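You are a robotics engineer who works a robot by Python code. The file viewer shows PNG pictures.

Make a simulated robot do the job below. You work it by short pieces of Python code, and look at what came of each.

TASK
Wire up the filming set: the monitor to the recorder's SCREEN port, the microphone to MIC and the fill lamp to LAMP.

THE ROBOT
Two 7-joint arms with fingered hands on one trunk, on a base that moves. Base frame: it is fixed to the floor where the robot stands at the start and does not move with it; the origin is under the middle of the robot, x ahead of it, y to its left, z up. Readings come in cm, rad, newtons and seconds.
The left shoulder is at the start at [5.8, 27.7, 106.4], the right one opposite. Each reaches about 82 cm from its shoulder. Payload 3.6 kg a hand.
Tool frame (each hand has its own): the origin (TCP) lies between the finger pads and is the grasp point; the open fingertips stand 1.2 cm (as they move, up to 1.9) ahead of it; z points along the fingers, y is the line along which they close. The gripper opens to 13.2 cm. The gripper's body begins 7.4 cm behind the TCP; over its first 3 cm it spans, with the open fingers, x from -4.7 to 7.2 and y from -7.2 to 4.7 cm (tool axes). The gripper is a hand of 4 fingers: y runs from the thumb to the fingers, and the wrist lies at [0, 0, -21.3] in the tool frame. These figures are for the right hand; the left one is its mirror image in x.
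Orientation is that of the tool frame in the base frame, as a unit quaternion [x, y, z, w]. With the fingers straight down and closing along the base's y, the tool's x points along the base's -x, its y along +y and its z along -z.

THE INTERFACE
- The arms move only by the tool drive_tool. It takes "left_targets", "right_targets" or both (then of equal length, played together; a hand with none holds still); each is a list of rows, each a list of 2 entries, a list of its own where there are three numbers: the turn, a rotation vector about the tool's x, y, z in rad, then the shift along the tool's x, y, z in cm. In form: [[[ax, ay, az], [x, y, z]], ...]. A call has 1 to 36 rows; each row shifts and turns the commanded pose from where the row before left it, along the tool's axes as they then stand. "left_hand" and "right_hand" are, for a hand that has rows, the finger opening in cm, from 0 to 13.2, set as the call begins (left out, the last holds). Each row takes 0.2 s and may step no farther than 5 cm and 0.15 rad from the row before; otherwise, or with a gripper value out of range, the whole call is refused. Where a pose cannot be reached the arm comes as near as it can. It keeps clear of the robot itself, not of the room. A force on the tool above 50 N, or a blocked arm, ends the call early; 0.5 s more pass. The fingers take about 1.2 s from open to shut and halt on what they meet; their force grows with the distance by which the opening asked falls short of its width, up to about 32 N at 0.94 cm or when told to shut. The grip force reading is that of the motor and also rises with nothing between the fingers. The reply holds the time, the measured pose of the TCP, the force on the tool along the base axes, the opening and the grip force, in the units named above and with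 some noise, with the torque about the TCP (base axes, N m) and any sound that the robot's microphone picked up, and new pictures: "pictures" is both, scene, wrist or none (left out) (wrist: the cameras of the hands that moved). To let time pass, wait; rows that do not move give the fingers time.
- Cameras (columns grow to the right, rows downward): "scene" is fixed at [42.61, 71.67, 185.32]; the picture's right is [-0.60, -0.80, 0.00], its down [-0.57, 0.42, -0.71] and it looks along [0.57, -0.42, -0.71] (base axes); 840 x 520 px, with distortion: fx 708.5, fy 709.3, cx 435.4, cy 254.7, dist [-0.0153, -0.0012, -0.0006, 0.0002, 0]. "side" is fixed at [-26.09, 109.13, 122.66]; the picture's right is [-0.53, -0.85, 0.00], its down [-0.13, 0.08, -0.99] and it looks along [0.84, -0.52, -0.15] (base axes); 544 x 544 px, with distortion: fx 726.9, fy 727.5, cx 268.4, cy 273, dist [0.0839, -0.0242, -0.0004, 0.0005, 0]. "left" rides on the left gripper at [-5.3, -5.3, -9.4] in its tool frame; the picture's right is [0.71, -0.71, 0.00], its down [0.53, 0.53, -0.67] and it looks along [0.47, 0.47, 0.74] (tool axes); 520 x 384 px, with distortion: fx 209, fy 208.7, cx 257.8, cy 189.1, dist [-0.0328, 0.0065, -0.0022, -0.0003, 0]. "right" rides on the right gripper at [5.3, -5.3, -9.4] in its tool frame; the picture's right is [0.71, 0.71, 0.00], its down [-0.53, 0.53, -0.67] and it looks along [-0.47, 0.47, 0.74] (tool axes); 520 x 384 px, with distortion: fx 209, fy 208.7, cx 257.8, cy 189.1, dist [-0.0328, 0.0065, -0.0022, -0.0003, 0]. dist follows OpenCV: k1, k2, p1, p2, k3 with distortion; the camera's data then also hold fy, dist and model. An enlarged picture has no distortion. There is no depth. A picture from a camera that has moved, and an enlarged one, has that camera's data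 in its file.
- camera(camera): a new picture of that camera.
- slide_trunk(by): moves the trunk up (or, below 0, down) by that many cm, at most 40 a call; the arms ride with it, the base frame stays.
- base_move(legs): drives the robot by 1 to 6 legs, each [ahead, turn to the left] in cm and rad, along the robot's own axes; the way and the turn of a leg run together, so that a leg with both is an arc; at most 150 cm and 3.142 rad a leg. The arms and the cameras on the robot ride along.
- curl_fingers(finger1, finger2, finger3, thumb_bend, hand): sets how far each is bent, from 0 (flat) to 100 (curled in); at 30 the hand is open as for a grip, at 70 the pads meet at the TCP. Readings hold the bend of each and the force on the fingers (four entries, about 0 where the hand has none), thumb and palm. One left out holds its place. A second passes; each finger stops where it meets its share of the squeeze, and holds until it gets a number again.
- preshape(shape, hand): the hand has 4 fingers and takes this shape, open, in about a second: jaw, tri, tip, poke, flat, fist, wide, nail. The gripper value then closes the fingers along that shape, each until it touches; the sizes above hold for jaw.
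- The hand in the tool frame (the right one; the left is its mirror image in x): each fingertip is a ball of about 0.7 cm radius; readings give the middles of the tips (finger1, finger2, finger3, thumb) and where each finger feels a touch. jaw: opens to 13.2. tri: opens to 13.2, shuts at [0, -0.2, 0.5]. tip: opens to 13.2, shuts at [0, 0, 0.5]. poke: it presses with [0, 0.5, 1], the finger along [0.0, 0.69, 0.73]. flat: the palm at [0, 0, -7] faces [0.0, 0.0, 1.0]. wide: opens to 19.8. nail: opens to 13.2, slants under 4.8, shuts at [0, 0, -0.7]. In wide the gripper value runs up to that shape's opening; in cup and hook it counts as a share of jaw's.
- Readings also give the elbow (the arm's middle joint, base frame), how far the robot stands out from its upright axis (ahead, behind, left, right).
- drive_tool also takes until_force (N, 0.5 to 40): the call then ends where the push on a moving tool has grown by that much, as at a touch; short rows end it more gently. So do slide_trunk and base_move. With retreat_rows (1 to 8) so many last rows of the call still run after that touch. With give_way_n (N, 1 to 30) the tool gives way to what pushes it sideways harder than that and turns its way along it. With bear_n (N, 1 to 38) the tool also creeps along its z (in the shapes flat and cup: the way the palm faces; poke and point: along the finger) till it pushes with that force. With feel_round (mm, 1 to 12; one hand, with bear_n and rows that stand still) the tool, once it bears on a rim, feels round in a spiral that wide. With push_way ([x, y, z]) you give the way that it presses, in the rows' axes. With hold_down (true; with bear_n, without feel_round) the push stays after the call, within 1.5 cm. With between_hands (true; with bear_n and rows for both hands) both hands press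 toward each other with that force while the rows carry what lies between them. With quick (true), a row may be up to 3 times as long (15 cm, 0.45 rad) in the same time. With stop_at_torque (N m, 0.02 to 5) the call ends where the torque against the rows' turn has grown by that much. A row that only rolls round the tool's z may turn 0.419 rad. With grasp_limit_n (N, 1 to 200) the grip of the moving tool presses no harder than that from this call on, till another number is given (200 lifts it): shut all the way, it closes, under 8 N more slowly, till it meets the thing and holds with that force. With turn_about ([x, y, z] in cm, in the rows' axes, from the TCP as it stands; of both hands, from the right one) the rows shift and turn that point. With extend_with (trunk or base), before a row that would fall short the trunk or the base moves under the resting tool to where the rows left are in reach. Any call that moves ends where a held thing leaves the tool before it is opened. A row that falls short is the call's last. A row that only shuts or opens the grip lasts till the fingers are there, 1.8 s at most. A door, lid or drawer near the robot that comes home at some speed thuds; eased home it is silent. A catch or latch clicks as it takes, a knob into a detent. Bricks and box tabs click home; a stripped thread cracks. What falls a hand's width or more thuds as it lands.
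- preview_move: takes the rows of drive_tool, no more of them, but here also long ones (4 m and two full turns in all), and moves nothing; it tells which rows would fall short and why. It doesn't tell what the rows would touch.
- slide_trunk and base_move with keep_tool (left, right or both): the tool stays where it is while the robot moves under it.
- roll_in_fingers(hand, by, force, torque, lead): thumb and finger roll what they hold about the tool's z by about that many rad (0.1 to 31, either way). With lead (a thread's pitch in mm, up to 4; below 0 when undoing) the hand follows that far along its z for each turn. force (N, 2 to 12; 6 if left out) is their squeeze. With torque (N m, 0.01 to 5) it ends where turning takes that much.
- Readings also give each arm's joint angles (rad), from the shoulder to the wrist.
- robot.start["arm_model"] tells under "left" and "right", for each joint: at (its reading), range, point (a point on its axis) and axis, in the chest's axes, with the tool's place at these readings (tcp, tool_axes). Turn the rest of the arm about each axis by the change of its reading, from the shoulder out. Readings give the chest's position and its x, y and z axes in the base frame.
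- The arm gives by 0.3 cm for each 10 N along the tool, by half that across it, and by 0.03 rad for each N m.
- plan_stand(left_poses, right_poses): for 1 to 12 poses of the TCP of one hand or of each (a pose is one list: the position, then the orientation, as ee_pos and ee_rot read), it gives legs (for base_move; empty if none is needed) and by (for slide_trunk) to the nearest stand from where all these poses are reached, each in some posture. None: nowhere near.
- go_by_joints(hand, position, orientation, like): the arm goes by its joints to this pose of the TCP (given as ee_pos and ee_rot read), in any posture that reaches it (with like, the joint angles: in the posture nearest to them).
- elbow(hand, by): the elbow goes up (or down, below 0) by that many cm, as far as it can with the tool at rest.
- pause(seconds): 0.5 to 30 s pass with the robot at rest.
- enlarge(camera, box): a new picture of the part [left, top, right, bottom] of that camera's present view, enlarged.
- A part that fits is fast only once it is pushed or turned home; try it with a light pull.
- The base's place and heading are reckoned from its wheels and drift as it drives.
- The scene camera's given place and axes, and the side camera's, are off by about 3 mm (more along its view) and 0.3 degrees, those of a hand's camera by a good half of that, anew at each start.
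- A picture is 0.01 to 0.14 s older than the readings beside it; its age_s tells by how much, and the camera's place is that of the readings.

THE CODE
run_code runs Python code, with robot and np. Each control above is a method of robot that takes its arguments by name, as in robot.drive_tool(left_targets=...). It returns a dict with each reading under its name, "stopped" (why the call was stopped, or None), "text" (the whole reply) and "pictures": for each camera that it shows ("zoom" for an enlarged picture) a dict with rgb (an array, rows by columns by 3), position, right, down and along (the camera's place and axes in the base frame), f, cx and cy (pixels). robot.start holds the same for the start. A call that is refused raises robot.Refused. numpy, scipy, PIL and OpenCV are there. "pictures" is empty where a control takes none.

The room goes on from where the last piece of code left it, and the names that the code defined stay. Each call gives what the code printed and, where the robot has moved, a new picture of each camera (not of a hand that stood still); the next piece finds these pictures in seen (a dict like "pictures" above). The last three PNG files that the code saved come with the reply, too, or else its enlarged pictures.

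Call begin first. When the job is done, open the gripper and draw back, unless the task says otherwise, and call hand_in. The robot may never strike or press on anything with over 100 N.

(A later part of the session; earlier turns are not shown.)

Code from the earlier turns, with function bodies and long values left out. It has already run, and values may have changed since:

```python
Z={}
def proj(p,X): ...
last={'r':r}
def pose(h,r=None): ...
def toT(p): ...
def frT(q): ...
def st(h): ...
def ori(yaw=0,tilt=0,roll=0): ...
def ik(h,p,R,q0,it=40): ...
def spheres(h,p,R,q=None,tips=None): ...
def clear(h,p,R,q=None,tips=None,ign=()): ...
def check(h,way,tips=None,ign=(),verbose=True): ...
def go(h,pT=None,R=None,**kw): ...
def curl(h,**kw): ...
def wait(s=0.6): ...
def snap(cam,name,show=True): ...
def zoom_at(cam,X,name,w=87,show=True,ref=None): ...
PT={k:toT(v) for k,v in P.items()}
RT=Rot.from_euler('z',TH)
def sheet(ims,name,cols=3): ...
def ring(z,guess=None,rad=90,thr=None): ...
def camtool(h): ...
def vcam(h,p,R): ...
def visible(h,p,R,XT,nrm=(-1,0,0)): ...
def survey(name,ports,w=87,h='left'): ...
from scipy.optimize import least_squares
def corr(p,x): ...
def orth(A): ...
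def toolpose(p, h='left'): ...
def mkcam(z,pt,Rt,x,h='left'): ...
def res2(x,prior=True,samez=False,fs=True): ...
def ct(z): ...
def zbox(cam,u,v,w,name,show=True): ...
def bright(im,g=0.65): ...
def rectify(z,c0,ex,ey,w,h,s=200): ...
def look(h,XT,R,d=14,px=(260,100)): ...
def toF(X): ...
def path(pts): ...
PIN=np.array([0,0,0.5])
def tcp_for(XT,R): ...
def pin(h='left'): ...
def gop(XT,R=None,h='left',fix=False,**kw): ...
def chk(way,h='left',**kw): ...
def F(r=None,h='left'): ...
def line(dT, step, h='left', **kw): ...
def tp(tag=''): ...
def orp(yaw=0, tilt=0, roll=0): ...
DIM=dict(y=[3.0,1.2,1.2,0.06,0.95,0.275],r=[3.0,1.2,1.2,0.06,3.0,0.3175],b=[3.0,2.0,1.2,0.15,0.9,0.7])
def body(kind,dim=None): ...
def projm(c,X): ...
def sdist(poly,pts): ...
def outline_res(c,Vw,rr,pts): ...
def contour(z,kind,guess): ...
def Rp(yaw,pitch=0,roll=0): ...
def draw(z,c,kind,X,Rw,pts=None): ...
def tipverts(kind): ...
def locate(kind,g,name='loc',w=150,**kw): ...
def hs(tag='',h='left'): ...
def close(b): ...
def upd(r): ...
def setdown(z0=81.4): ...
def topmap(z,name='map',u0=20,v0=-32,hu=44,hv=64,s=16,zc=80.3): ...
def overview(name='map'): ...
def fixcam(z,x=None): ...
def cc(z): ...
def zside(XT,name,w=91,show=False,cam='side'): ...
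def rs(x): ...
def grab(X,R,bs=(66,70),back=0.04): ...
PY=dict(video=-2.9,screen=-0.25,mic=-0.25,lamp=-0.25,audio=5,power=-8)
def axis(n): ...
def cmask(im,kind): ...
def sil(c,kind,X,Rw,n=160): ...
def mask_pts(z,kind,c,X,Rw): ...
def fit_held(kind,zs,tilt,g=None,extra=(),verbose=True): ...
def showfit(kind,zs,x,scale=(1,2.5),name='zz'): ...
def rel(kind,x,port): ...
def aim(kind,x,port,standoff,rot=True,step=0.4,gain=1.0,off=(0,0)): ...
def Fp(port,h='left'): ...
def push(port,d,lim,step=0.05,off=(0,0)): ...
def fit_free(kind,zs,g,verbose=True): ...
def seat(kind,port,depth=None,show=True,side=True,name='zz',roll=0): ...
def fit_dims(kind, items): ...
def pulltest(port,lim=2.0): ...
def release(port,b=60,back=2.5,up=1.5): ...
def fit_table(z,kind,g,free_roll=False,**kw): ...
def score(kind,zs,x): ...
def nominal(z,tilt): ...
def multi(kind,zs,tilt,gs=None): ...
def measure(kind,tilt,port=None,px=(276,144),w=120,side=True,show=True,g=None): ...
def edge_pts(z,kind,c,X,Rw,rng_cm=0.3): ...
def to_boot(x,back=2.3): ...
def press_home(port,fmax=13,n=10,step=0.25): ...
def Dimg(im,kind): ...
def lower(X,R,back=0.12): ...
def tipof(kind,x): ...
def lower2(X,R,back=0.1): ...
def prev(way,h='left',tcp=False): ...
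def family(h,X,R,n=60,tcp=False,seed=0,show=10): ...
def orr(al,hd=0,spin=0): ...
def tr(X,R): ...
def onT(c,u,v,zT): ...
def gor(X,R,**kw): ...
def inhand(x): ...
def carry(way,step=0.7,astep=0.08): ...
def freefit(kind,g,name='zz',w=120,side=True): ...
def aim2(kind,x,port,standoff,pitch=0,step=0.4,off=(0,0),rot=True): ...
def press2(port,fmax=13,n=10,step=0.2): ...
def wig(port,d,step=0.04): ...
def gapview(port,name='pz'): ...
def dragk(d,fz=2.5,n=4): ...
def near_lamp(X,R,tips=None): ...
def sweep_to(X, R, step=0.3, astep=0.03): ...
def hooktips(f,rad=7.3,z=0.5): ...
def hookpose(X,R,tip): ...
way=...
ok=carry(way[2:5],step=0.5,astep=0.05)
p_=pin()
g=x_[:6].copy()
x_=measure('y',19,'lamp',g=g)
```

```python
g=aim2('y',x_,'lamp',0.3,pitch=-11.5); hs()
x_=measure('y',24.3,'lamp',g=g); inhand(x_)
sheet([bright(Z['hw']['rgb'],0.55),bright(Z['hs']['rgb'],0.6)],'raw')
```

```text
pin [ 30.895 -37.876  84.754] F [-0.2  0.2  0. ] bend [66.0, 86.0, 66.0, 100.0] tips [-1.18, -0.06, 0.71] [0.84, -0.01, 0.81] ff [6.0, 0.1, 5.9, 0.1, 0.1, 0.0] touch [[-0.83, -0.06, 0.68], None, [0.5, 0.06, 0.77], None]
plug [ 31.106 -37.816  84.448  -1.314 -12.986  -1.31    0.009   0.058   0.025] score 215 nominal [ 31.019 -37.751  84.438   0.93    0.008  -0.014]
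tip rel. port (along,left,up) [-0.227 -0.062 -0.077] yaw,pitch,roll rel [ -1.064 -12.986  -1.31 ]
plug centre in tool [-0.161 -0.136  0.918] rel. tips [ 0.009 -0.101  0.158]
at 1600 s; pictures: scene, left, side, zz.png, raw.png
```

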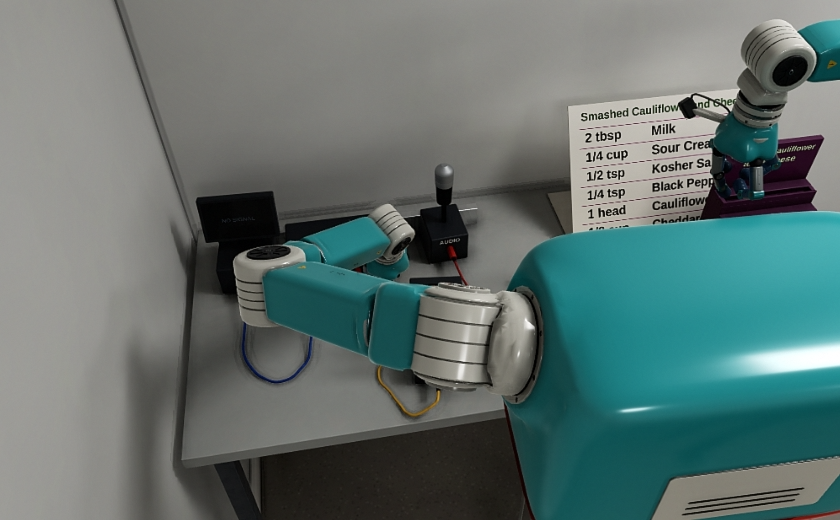

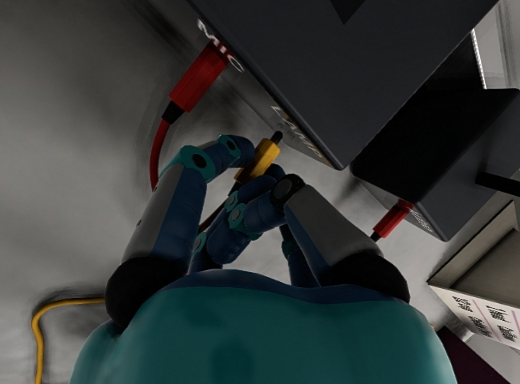

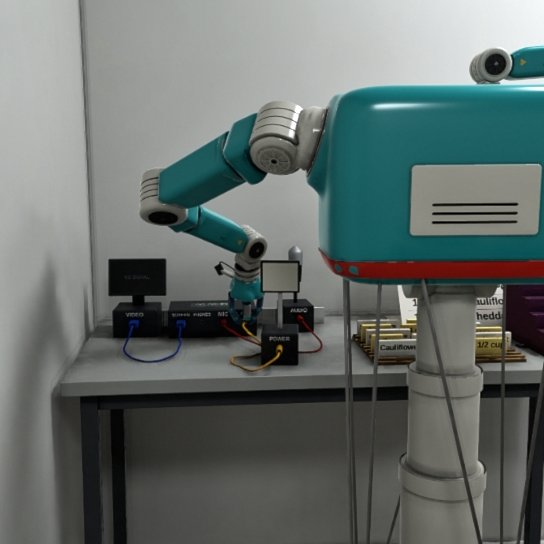

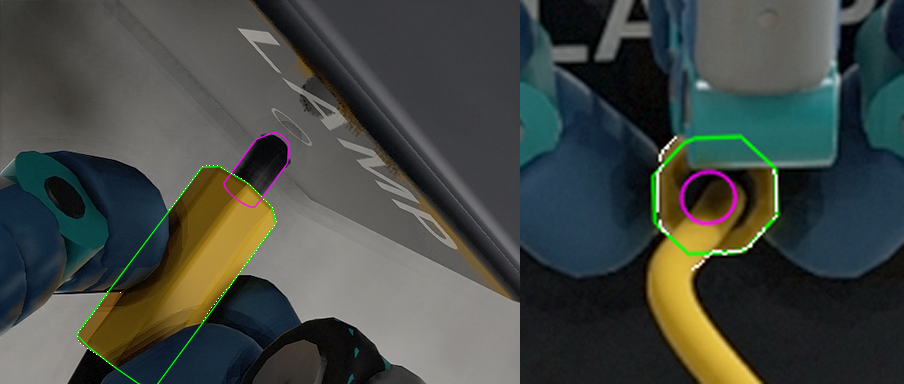

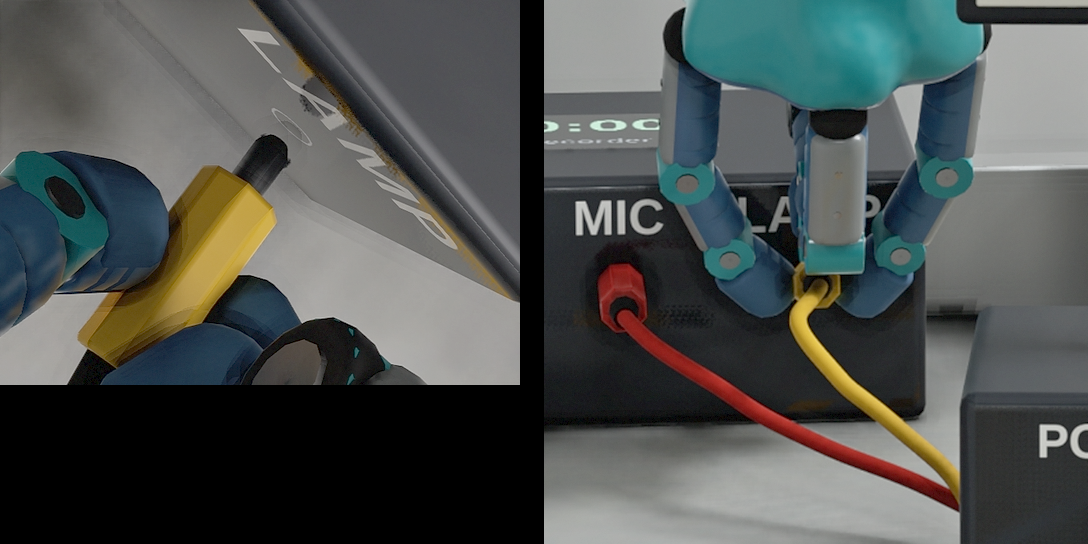

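```python
c=cc(Z['hw']); print('port px',proj(c,frT(PT['lamp'])),'(ring seen at about 291,126)')
for d in ([0,0.1,0],[0,0,0.1],[-0.1,0,0]): print(d,np.array(proj(c,frT(PT['lamp']+d)))-np.array(proj(c,frT(PT['lamp']))))
print('tip px',proj(c,frT(tipof('y',x_)+x_[6:9])))
print('tip rel (hand cam frame)',tipof('y',x_)+x_[6:9]-PT['lamp'])
```

```text
port px [291.968 127.524] (ring seen at about 291,126)
[0, 0.1, 0] [-4.585 -4.851]
[0, 0, 0.1] [2.881 1.018]
[-0.1, 0, 0] [-4.796  5.577]
tip px [280.173 139.25 ]
tip rel (hand cam frame) [-0.218 -0.003 -0.052]
at 1600 s; pictures: none, as the robot has not moved
```

```python
push('lamp',0.7,2.0,step=0.04); hs()
g=x_[:6].copy(); g[0]+=0.4
x_=measure('y',24.3,'lamp',g=g); inhand(x_)
sheet([bright(Z['hw']['rgb'],0.55),bright(Z['hs']['rgb'],0.6)],'raw')
```

```text
STOPPED: stopped in row 15 (left hand): the force on the tool changed by as much as was asked; the comma
moved [ 0.396 -0.108 -0.09 ] F [-1.1 -0.1 -0.3] ff 5.9 6.3 []
 pin [ 31.29  -37.986  84.664] F [-1.1 -0.1 -0.3] bend [66.0, 86.0, 66.0, 100.0] tips [-1.18, -0.06, 0.71] [0.94, 0.01, 0.76] ff [5.9, 0.0, 6.3, 0.1, 0.0, 0.0] touch [[-0.78, -0.05, 0.68], None, [0.43, 0.02, 0.81], None]
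plug [ 31.574 -37.809  84.464  -1.428 -13.265  -1.33   -0.008  -0.043  -0.018] score 213 nominal [ 31.462 -37.892  84.423   0.913   0.032   0.029]
tip rel. port (along,left,up) [ 0.238 -0.057 -0.074] yaw,pitch,roll rel [ -1.178 -13.265  -1.33 ]
plug centre in tool [-0.159 -0.129  0.908] rel. tips [-0.039 -0.104  0.173]
at 1604 s; pictures: scene, left, side, zz.png, raw.png
```

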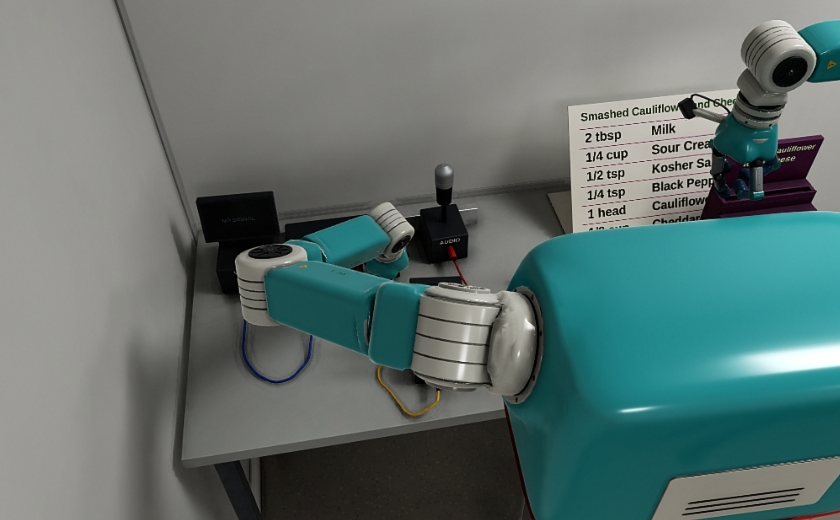

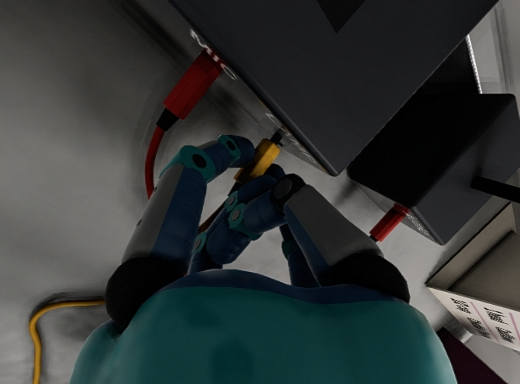

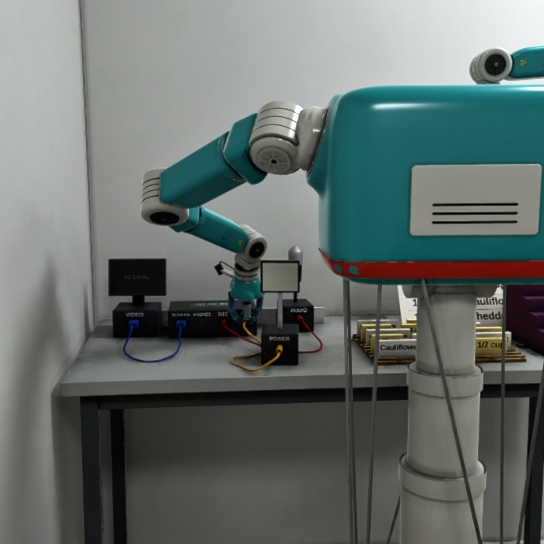

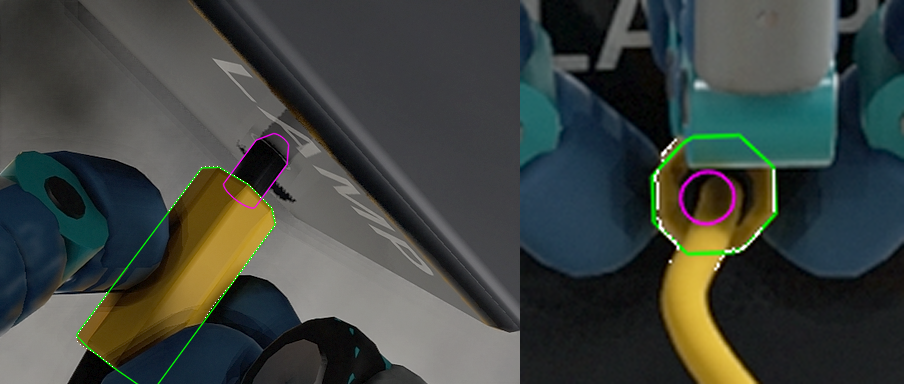

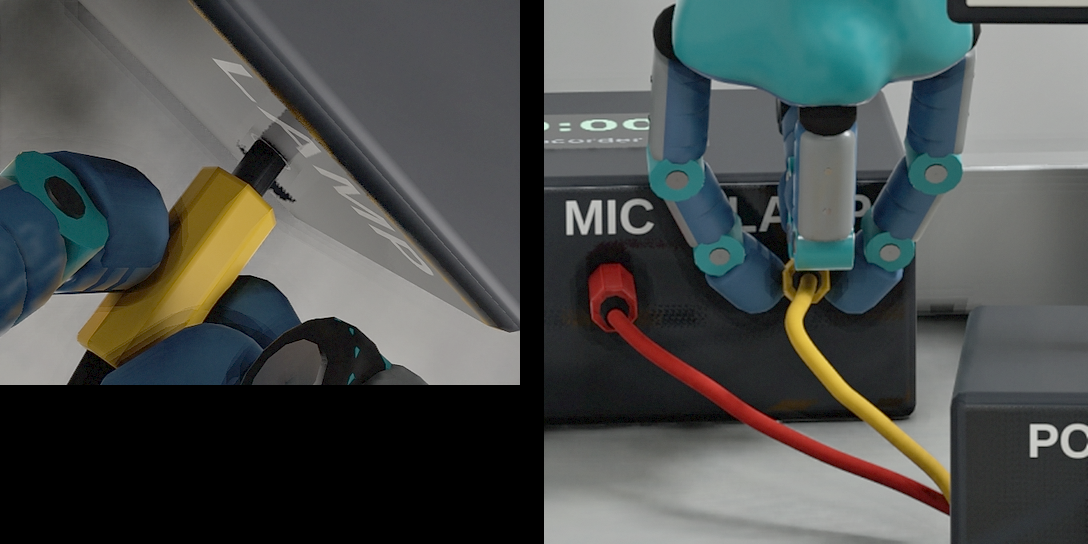

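```python
for k in range(6):
    f=Fp('lamp')
    a=0.06 if f[0]>-1.5 else (0.03 if f[0]>-3 else 0.0)
    wig('lamp',[a,0,-0.08])
g=x_[:6].copy(); g[:3]=PT['lamp']-axis('lamp')*2.05; g[4]=-2
x_=measure('y',24.3,'lamp',g=g); inhand(x_)
sheet([bright(Z['hw']['rgb'],0.55),bright(Z['hs']['rgb'],0.6)],'raw')
```

```text
[0.06, 0, -0.08] pin [-2.292 -0.103  0.679] F [-1.6 -0.5  0.2] ff 6.1 6.3 right [-0.2 -0.3 -0.4] 
[0.03, 0, -0.08] pin [-2.346 -0.087  0.699] F [-1.8 -0.   0.5] ff 6.2 6.2 right [-0.   0.5  0.1] 
[0.03, 0, -0.08] pin [-2.411 -0.2    0.559] F [-3.3  0.3  0.7] ff 6.3 6.2 right [0.1 0.3 0.2] 
[0.0, 0, -0.08] pin [-2.251 -0.161  0.579] F [-2.6  0.3  0.8] ff 6.4 6.2 right [-0.1  0.2  0. ] 
[0.03, 0, -0.08] pin [-2.369 -0.065  0.479] F [-3.6  0.4  1. ] ff 6.6 6.2 right [-0.2 -0.  -0.3] 
[0.0, 0, -0.08] pin [-2.383 -0.06   0.419] F [-2.2  0.2  1. ] ff 6.6 6.1 right [0.4 0.  0. ] 
plug [ 31.584 -37.814  84.051  -0.025  -1.278  -4.587   0.007   0.062   0.006] score 208 nominal [ 31.527 -37.785  83.956   0.928   0.055   0.021]
tip rel. port (along,left,up) [ 0.313 -0.004  0.022] yaw,pitch,roll rel [ 0.225 -1.278 -4.587]
plug centre in tool [-0.183 -0.115  0.849] rel. tips [-0.033 -0.1    0.084]
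at 1612 s; pictures: scene, left, side, zz.png, raw.png
```

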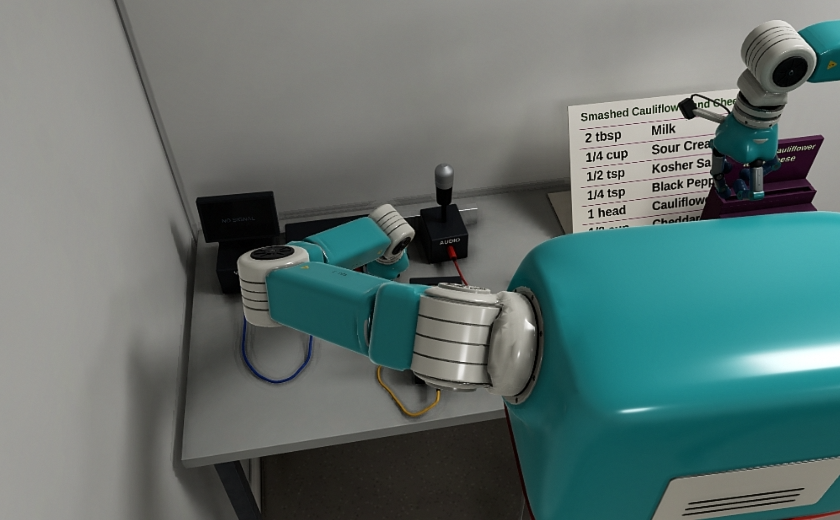

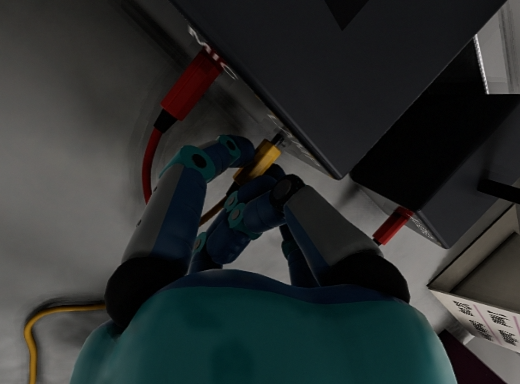

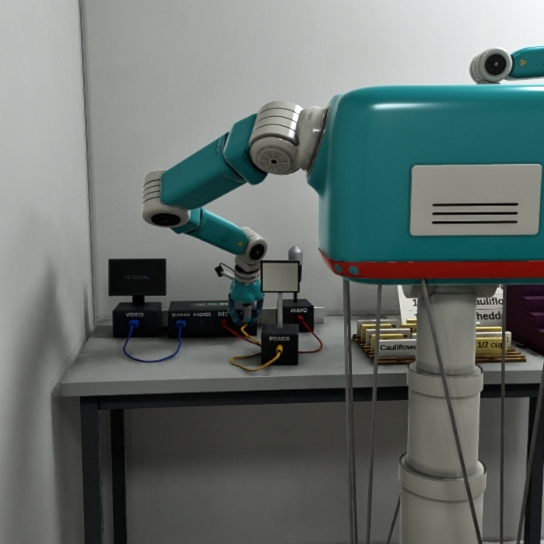

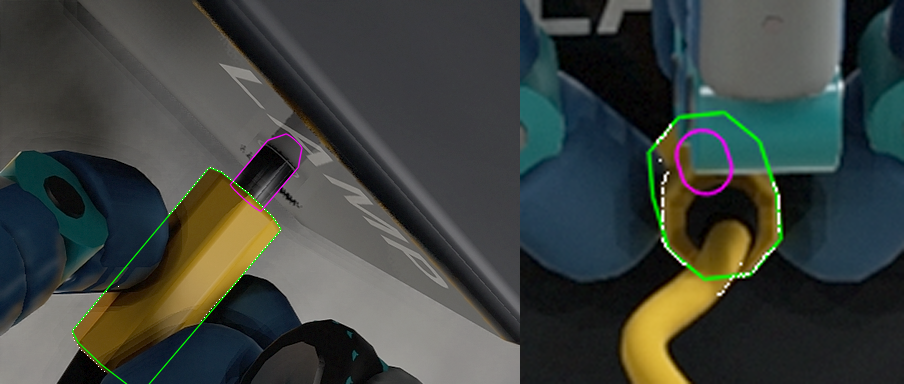

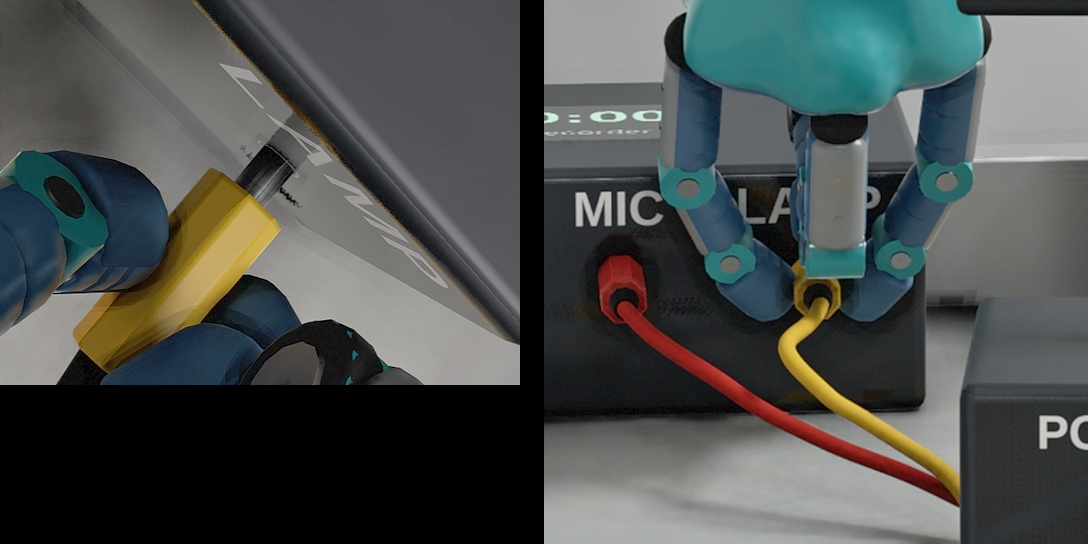

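```python
wig('lamp',[0.08,0,-0.03])
close(74); wait(0.5); hs()
for k in range(6):
    f=Fp('lamp')
    if f[0]<-7.5: break
    s=wig('lamp',[0.1,np.clip(f[1]*0.02,-0.03,0.03),np.clip((f[2]-0.7)*0.02,-0.03,0.03)])
    if s: break
g=x_[:6].copy(); g[0]+=0.2
x_=measure('y',24.3,'lamp',g=g); inhand(x_); hs()
sheet([bright(Z['hw']['rgb'],0.55),bright(Z['hs']['rgb'],0.6)],'raw')
```

```text
[0.08, 0, -0.03] pin [-2.41  -0.052  0.269] F [-3.7  0.3  1.3] ff 6.7 6.2 right [-0.3  0.   0.2] 
74 pin [ 31.501 -38.045  84.274] F [-2.7  0.8  0.2] bend [70.0, 86.0, 65.0, 100.0] tips [-0.74, 0.04, 0.36] [1.28, 0.08, 0.78] ff [5.9, 0.0, 4.8, 0.0, 0.0, 0.1] touch [[-0.37, 0.05, 0.59], None, [0.9, -0.01, 0.73], None]
 pin [ 31.501 -38.045  84.284] F [-2.2  1.3  0. ] bend [70.0, 86.0, 65.0, 100.0] tips [-0.74, 0.04, 0.36] [1.42, 0.0, 0.74] ff [5.9, 0.0, 4.5, 0.1, 0.0, 0.0] touch [[-0.33, -0.03, 0.54], None, [0.93, 0.0, 0.66], None]
[0.1, np.float64(0.02657112015911567), np.float64(-0.013999999999999999)] pin [-2.213 -0.231  0.259] F [-2.5  0.7  0.3] ff 5.9 4.6 right [-0.3  0.1  0. ] 
[0.1, np.float64(0.013894343566794996), np.float64(-0.0074)] pin [-2.178 -0.236  0.279] F [-3.9  0.9  0.5] ff 6.0 4.7 right [0.1 0.1 0.1] 
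[0.1, np.float64(0.017986693103161745), np.float64(-0.004600000000000001)] pin [-1.982 -0.029  0.239] F [-5.5 -0.1  0.6] ff 6.0 4.8 right [ 0.2 -0.4  0. ] 
[0.1, np.float64(-0.0029961078146310723), np.float64(-0.0028000000000000004)] pin [-1.964 -0.02   0.239] F [-5.9  0.1  0.3] ff 5.8 4.8 right [-0.3  0.   0.3] 
[0.1, np.float64(0.0014199786069225425), np.float64(-0.0082)] pin [-1.779 -0.094  0.129] F [-3.6  0.9 -0.3] ff 4.9 3.6 right [-0.   0.2  0.1] 
[0.1, np.float64(0.018917490990364313), np.float64(-0.0192)] pin [-1.755  0.01   0.219] F [-5.1  0.1  0.1] ff 4.9 4.1 right [ 0.1 -0.1 -0.2] 
plug [ 31.649 -38.296  83.949   0.953 -11.575  14.174  -0.006   0.072  -0.04 ] score 113 nominal [ 32.037 -38.134  84.032   0.929  -0.101   0.015]
tip rel. port (along,left,up) [ 0.33  -0.444 -0.518] yaw,pitch,roll rel [  1.203 -11.575  14.174]
plug centre in tool [0.374 0.427 0.615] rel. tips [0.084 0.412 0.1  ]
 pin [ 31.965 -37.792  84.194] F [-5.1  0.1  0.1] bend [70.0, 86.0, 66.0, 100.0] tips [-0.7, 0.01, 0.38] [1.28, 0.02, 0.65] ff [4.9, 0.0, 4.1, 0.0, 0.0, 0.0] touch [[-0.41, 0.04, 0.53], None, [0.89, -0.02, 0.6], None]
at 1623 s; pictures: scene, left, side, zz.png, raw.png
```

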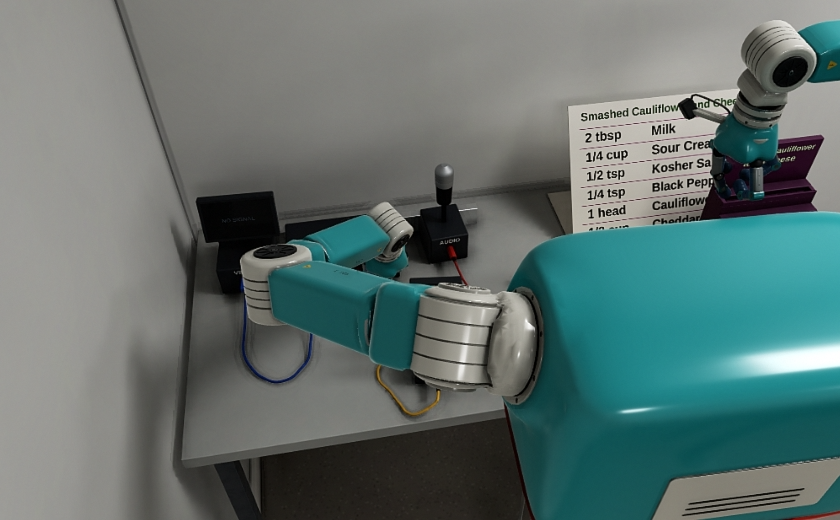

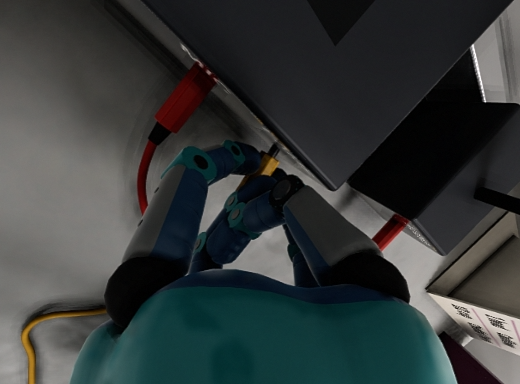

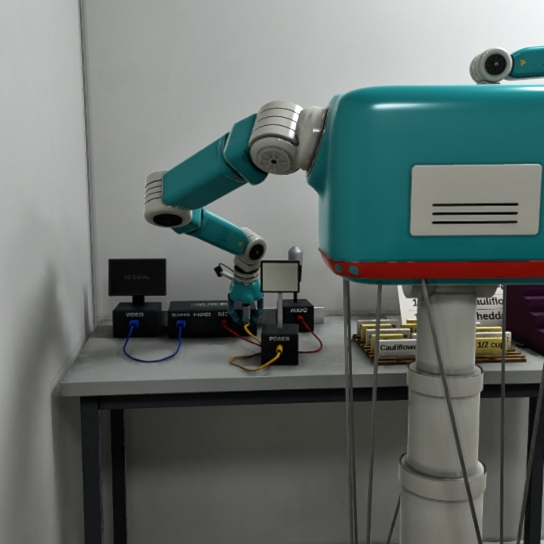

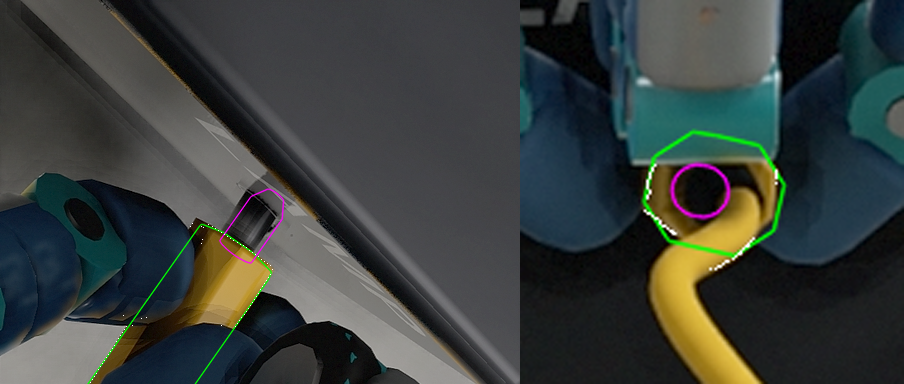

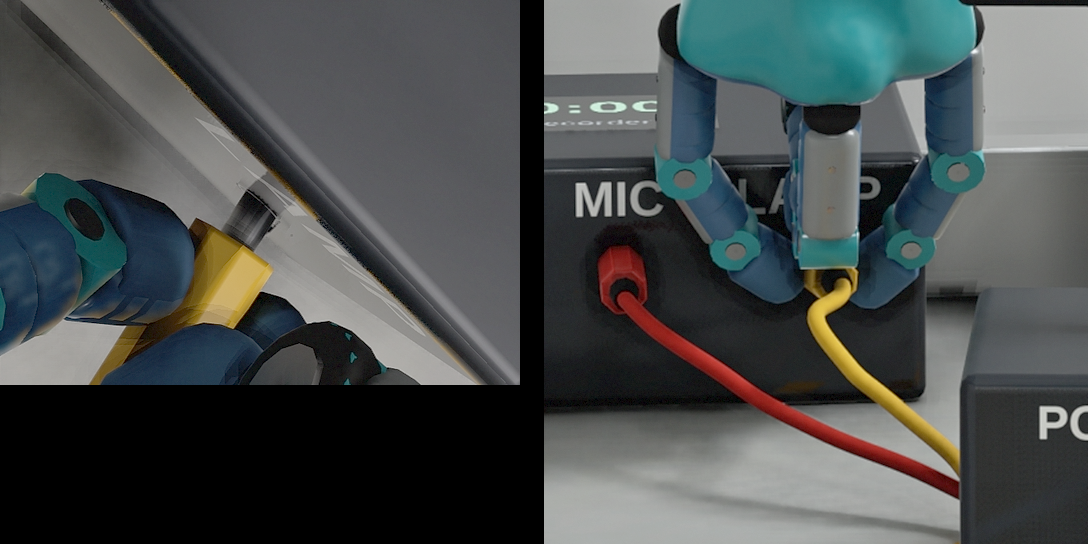

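```python
wig('lamp',[-0.06,0,0])
def fit_in(port,yaws=(0,5,10),pitches=(0,-5),rolls=(0,20),depth=0.32,side=True,name='zz'):
    zs=[zoom_at('left',frT(PT[port]-axis(port)*1.3),'hw',w=120,show=False)]
    if side: zs.append(zside(PT[port]-axis(port)*2,'hs',w=60))
    res=[]
    for y in yaws:
        for p_ in pitches:
            for r_ in rolls:
                c=PT[port]-Rp(PY[port]+y,p_,0).apply([2.45-depth,0,0])
                x=fit_free('y',zs,np.r_[c,PY[port]+y,p_,r_],verbose=False)
                e=Rp(PY[port]).inv().apply(tipof('y',x)-PT[port]); res.append((score('y',zs,x),x,e))
    res.sort(key=lambda t:-t[0])
    for s,x,e in res[:5]: print(round(s),'tip',e,'ypr',x[3:6],'off',x[6:9])
    showfit('y',zs,res[0][1],name=name); return res[0][1]
x_=fit_in('lamp')
```

```text
[-0.06, 0, 0] pin [-1.755  0.01   0.229] F [-5.2  0.5  0.3] ff 4.8 4.0 right [0.2 0.2 0.3] 
141 tip [ 0.387 -0.013 -0.014] ypr [ 7.146 -4.13   6.452] off [ 0.002  0.016 -0.004]
141 tip [ 0.386 -0.017 -0.015] ypr [ 7.096 -4.159  7.035] off [ 0.002  0.02  -0.001]
140 tip [ 0.387 -0.018 -0.015] ypr [ 7.073 -4.146  6.915] off [ 0.001  0.017 -0.005]
140 tip [ 0.388 -0.015 -0.012] ypr [ 7.116 -4.087  6.878] off [ 0.001  0.017 -0.004]
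139 tip [ 0.387 -0.031 -0.018] ypr [ 6.932 -4.143  8.218] off [ 0.002  0.023 -0.003]
at 1624 s; pictures: scene, side, zz.png
```

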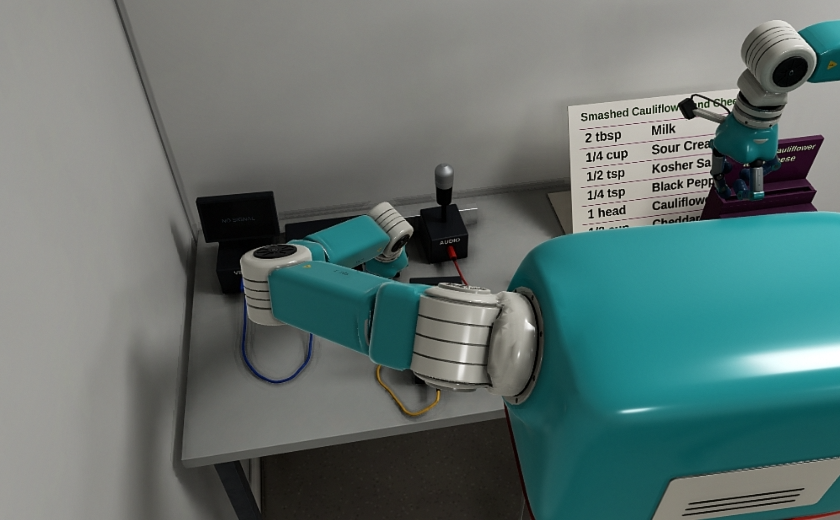

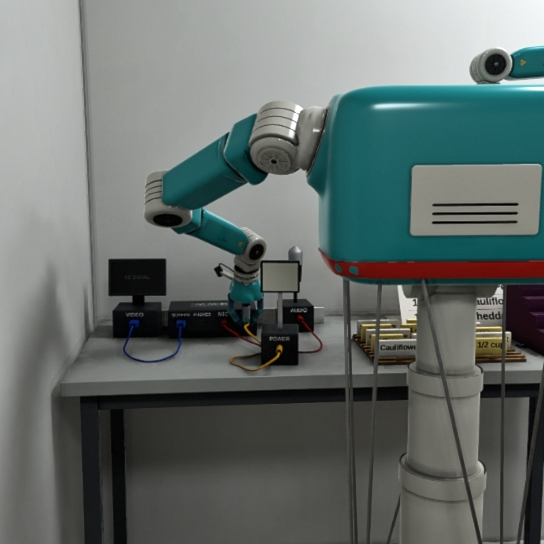

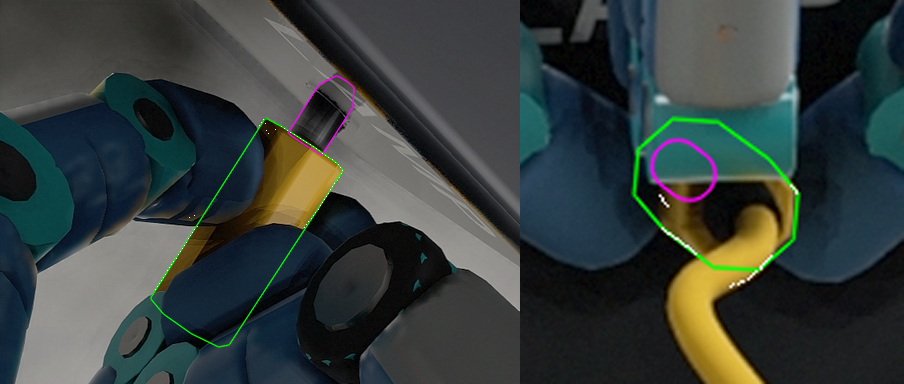

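```python
for k in range(3):
    f=Fp('lamp')
    wig('lamp',[0.03 if f[0]>-4 else 0,0.075,-0.045])
hs()
x_=fit_in('lamp',yaws=(0,4),pitches=(0,-3),rolls=(7,),depth=0.45)
```

```text
[0, 0.075, -0.045] pin [-1.703  0.127  0.129] F [-4.7  0.7  0.5] ff 5.3 3.7 right [-0.1 -0.1  0. ] 
[0, 0.075, -0.045] pin [-1.629  0.052  0.12 ] F [-4.2 -0.3  0.4] ff 4.5 4.0 right [-0.3  0.1  0.1] 
[0, 0.075, -0.045] pin [-1.562  0.076  0.06 ] F [-2.7 -0.6 -0.4] ff 4.4 4.5 right [-0.2 -0.1  0.1] 
 pin [ 32.158 -37.727  84.035] F [-2.8 -0.5 -0.4] bend [70.0, 86.0, 66.0, 100.0] tips [-0.7, 0.01, 0.38] [1.28, 0.02, 0.65] ff [4.4, 0.0, 4.5, 0.1, 0.1, 0.0] touch [[-0.38, 0.03, 0.48], None, [0.89, -0.01, 0.7], None]
152 tip [ 0.504  0.013 -0.022] ypr [ 3.841 -2.017  7.129] off [ 0.001  0.012 -0.006]
141 tip [ 0.419 -0.343 -0.594] ypr [ -1.302 -11.16    6.129] off [ 0.     0.043 -0.015]
141 tip [ 0.42  -0.344 -0.595] ypr [ -1.327 -11.166   6.238] off [-0.     0.041 -0.019]
139 tip [ 0.418 -0.343 -0.595] ypr [ -1.308 -11.179   6.127] off [ 0.     0.044 -0.014]
at 1628 s; pictures: scene, side, zz.png
```

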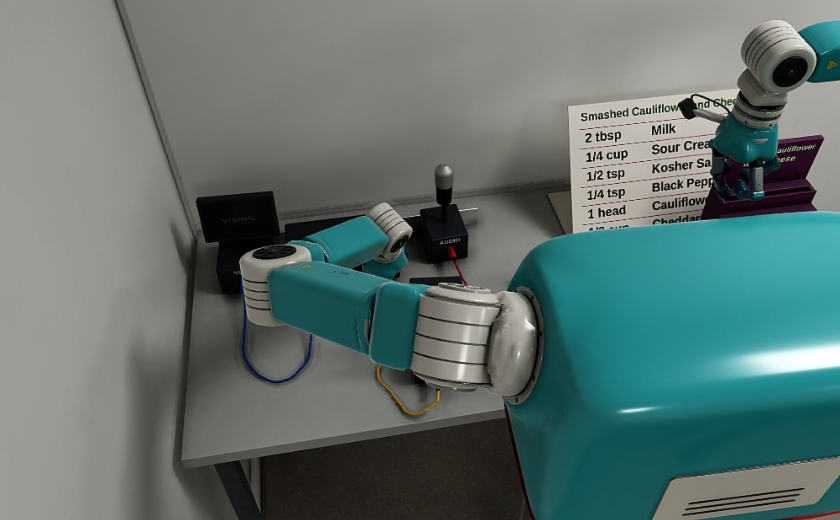

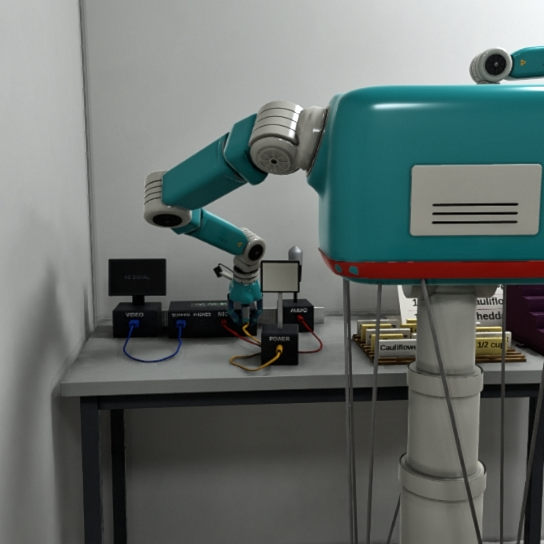

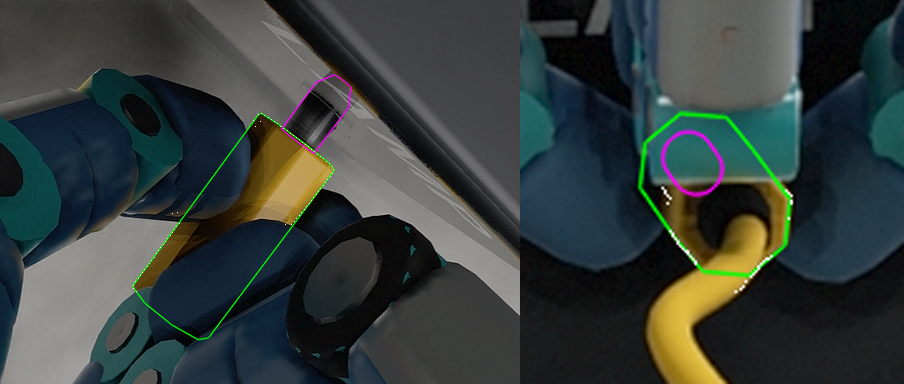

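```python
wig('lamp',[0.06,0.06,-0.02]); wig('lamp',[0.06,0.05,-0.01])
for k in range(3):
    f=Fp('lamp')
    if f[0]<-5.2: break
    wig('lamp',[0.08,0,0])
hs()
x_=fit_in('lamp',yaws=(1,4),pitches=(0,-2),rolls=(7,),depth=0.6)
print(clear('left',*pose('left'),np.array(last['r']['left_joint angles']))[:4])
```

```text
[0.06, 0.06, -0.02] pin [-1.55   0.139  0.01 ] F [-3.3 -0.1  0.5] ff 4.2 4.6 right [0.1 0.1 0. ] 
[0.06, 0.05, -0.01] pin [-1.702  0.34   0.019] F [-4.1 -0.7  0. ] ff 4.1 4.9 right [ 0.2 -0.   0.2] 
[0.08, 0, 0] pin [-1.672  0.369  0.019] F [-4.6 -0.7 -0.1] ff 4.4 4.8 right [-0.1  0.1  0. ] 
[0.08, 0, 0] pin [-1.553  0.274  0.079] F [-5.5  0.2 -0.3] ff 4.5 4.8 right [0.  0.3 0.1] 
 pin [ 32.168 -37.53   84.054] F [-5.5  0.3 -0.3] bend [70.0, 86.0, 66.0, 100.0] tips [-0.7, 0.01, 0.38] [1.28, 0.02, 0.65] ff [4.5, 0.0, 4.8, 0.1, 0.0, 0.0] touch [[-0.42, 0.02, 0.42], None, [0.89, -0.01, 0.66], None]
155 tip [ 0.373 -0.123 -0.248] ypr [-2.942 -4.722  5.749] off [0.003 0.031 0.017]
154 tip [ 0.373 -0.123 -0.248] ypr [-2.948 -4.715  5.806] off [0.003 0.031 0.017]
153 tip [ 0.371 -0.119 -0.257] ypr [-2.885 -4.845  4.795] off [0.003 0.03  0.019]
153 tip [ 0.372 -0.121 -0.255] ypr [-2.913 -4.814  5.191] off [0.003 0.03  0.018]
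[(0.7, 'kn3', 'rec'), (0.8, 'tip2', 'rec'), (0.9, 'tip0', 'rec'), (1.4, 'mid2', 'rec')]
at 1633 s; pictures: scene, side, zz.png
```

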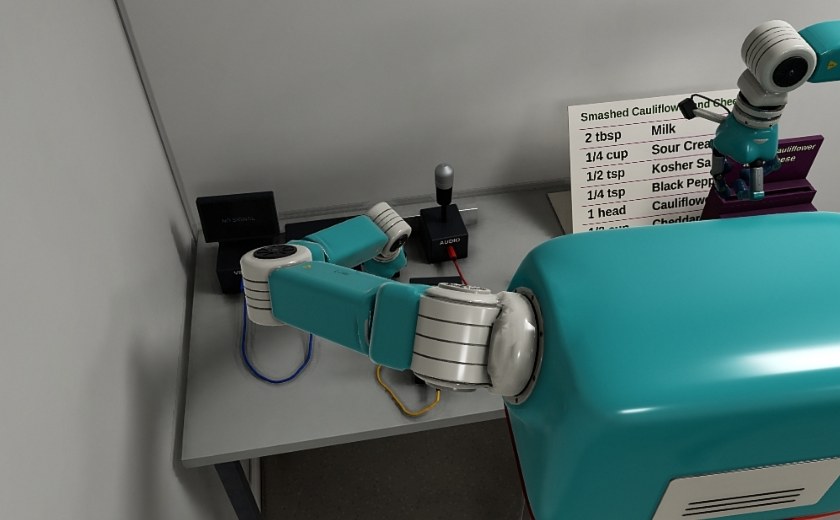

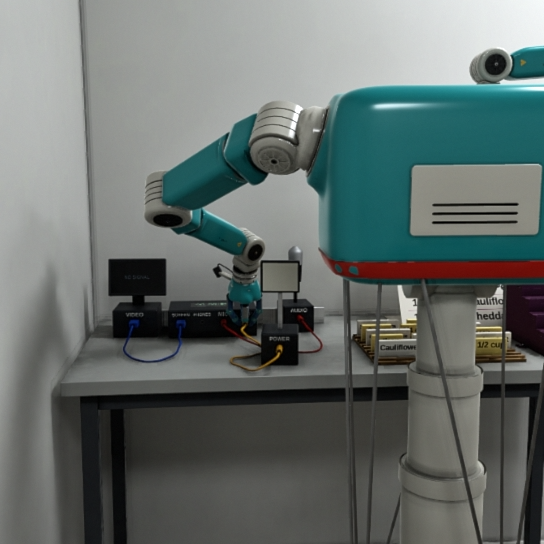

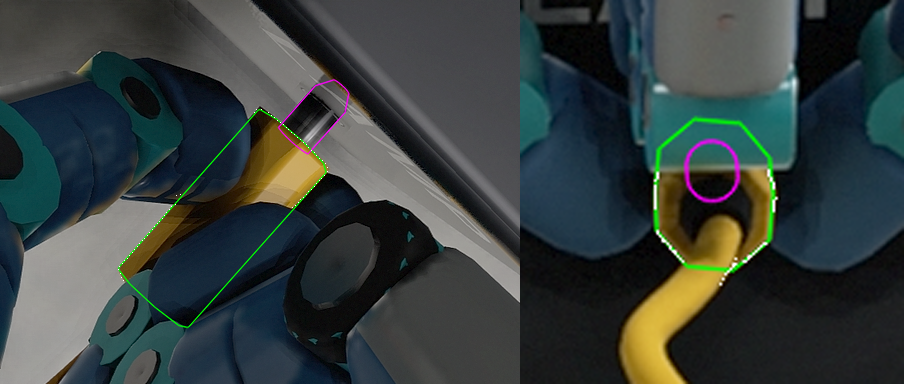

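```python
def fit_port(port,g=(0.5,0,0,7),side=True,name='zz',fresh=True,kind='y'):
    if fresh:
        zs=[zoom_at('left',frT(PT[port]-axis(port)*1.5),'hw',w=120,show=False)]
        if side: zs.append(zside(PT[port]-axis(port)*2,'hs',w=60))
    else: zs=[Z['hw'],Z['hs']]
    cams=[cc(z) for z in zs]; Vb,rr=body(kind); L=DIM[kind][0]/2+DIM[kind][4]
    def full(q):
        R=Rp(PY[port]+q[1],q[2],q[3]); piv=PT[port]+axis(port)*q[0]*0.4
        return np.r_[piv-R.apply([L-q[0]*0.6,0,0]),PY[port]+q[1],q[2],q[3],q[4:7]]
    q=np.r_[g,0,0,0.]
    for rg,fs in [(0.35,0.12),(0.25,0.06),(0.15,0.03),(0.1,0.015)]:
        x=full(q); off=lambda k,x:(RT.apply(x[6:9]) if k==0 else 0)
        P_=[edge_pts(z,kind,c,frT(x[:3])+off(k,x),RT*Rp(*x[3:6]),rg) for k,(z,c) in enumerate(zip(zs,cams))]
        def f(q):
            x=full(q); out=[]; Vw=frT(x[:3])+(RT*Rp(*x[3:6])).apply(Vb)
            for k,(c,pts) in enumerate(zip(cams,P_)):
                if len(pts)==0: continue
                s=c['f']/((frT(x[:3])-c['position'])@c['along']); d=outline_res(c,Vw+off(k,x),rr,pts)/s/fs
                out.append(np.sqrt(np.log1p(d*d))*np.sign(d)*0.6)
            out.append(np.r_[(q[:4]-g)/[0.4,6,6,15],q[4:7]/0.025]); return np.concatenate(out)
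        q=least_squares(f,q,x_scale=[1,30,30,30,1,1,1]).x
    x=full(q); print('depth,yaw,pitch,roll',q[:4],'off',q[4:],'score',round(score(kind,zs,x))); showfit(kind,zs,x,name=name)
    pt,Rt=toolpose(Z['hw'])[:2]; now=toT(pt+Rt.apply(PIN)); print('pin rel plug',Rp(x[3],x[4],0).inv().apply(now-x[:3]-x[6:9])); return x
x_=fit_port('lamp',fresh=False)
wig('lamp',[-0.1,-0.03,0]); 
if Fp('lamp')[0]<-2: wig('lamp',[-0.08,0,0])
hs()
```

```text
depth,yaw,pitch,roll [ 0.409 -0.81  -0.998  7.151] off [ 0.001  0.025 -0.005] score 149
pin rel plug [0.437 0.222 0.081]
[-0.1, -0.03, 0] pin [-1.635  0.343  0.009] F [-5.1  0.3  0. ] ff 4.8 4.5 right [-0.1 -0.3 -0.2] 
[-0.08, 0, 0] pin [-1.652  0.334 -0.   ] F [-3.2  0.3  0.4] ff 4.6 4.5 right [-0.4  0.3 -0.1] 
 pin [ 32.069 -37.469  83.975] F [-3.2  0.3  0.4] bend [70.0, 86.0, 66.0, 100.0] tips [-0.7, 0.01, 0.38] [1.28, 0.02, 0.65] ff [4.6, 0.0, 4.5, 0.1, 0.1, 0.0] touch [[-0.36, -0.05, 0.53], None, [0.91, -0.03, 0.58], None]
at 1636 s; pictures: scene, side, zz.png
```

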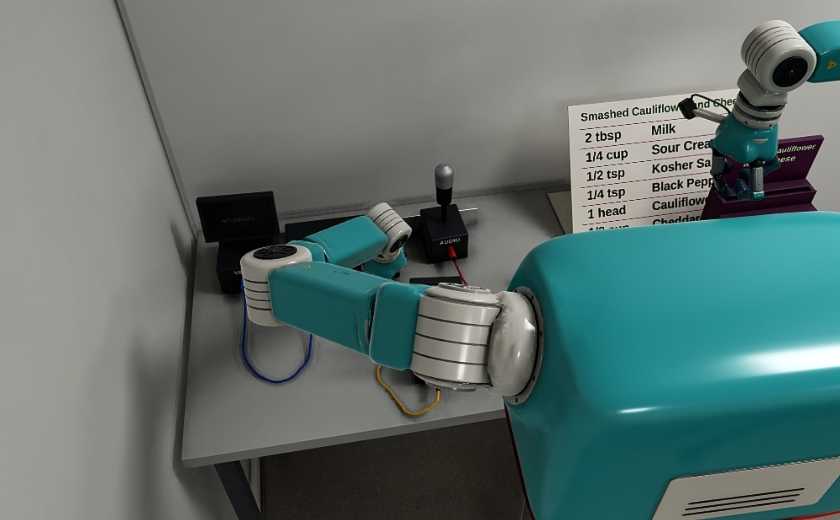

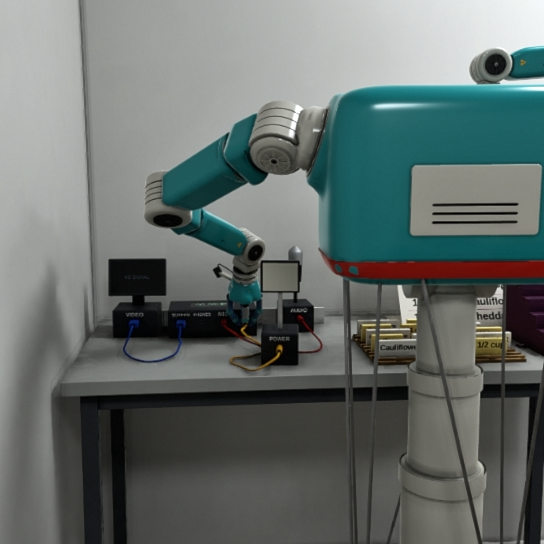

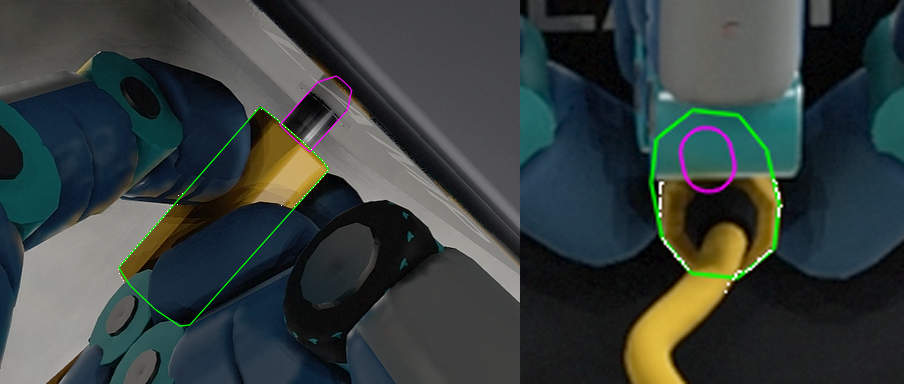

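```python
wig('lamp',[-0.05,0,0])
curl('left',finger1=69,finger3=66); hs('a')
curl('left',finger1=68,finger3=65); wait(0.5); hs('b')
x_=fit_port('lamp',g=(0.42,0,-2,7))
```

```text
[-0.05, 0, 0] pin [-1.561  0.269  0.09 ] F [-1.4 -0.7 -0.2] ff 3.9 4.7 right [-0.3  0.3 -0.1] 
a pin [ 32.29  -37.523  84.025] F [-0.6 -0.1 -0. ] bend [68.0, 86.0, 65.0, 100.0] tips [-1.03, 0.05, 0.52] [1.57, 0.01, 0.51] ff [0.5, 0.1, 0.3, 0.0, 0.1, 0.0] touch [[-0.43, 0.01, 0.47], None, None, None]
b pin [ 32.259 -37.55   84.015] F [0.3 0.4 0.2] bend [67.0, 86.0, 65.0, 100.0] tips [-1.07, 0.01, 0.58] [1.5, 0.04, 0.58] ff [0.6, 0.0, 0.2, 0.1, 0.0, 0.0] touch [[-0.39, -0.04, 0.44], None, None, None]
depth,yaw,pitch,roll [ 0.503 -2.812 -0.114  3.977] off [ 0.006  0.026 -0.012] score 169
pin rel plug [0.426 0.18  0.054]
at 1639 s; pictures: scene, side, zz.png
```

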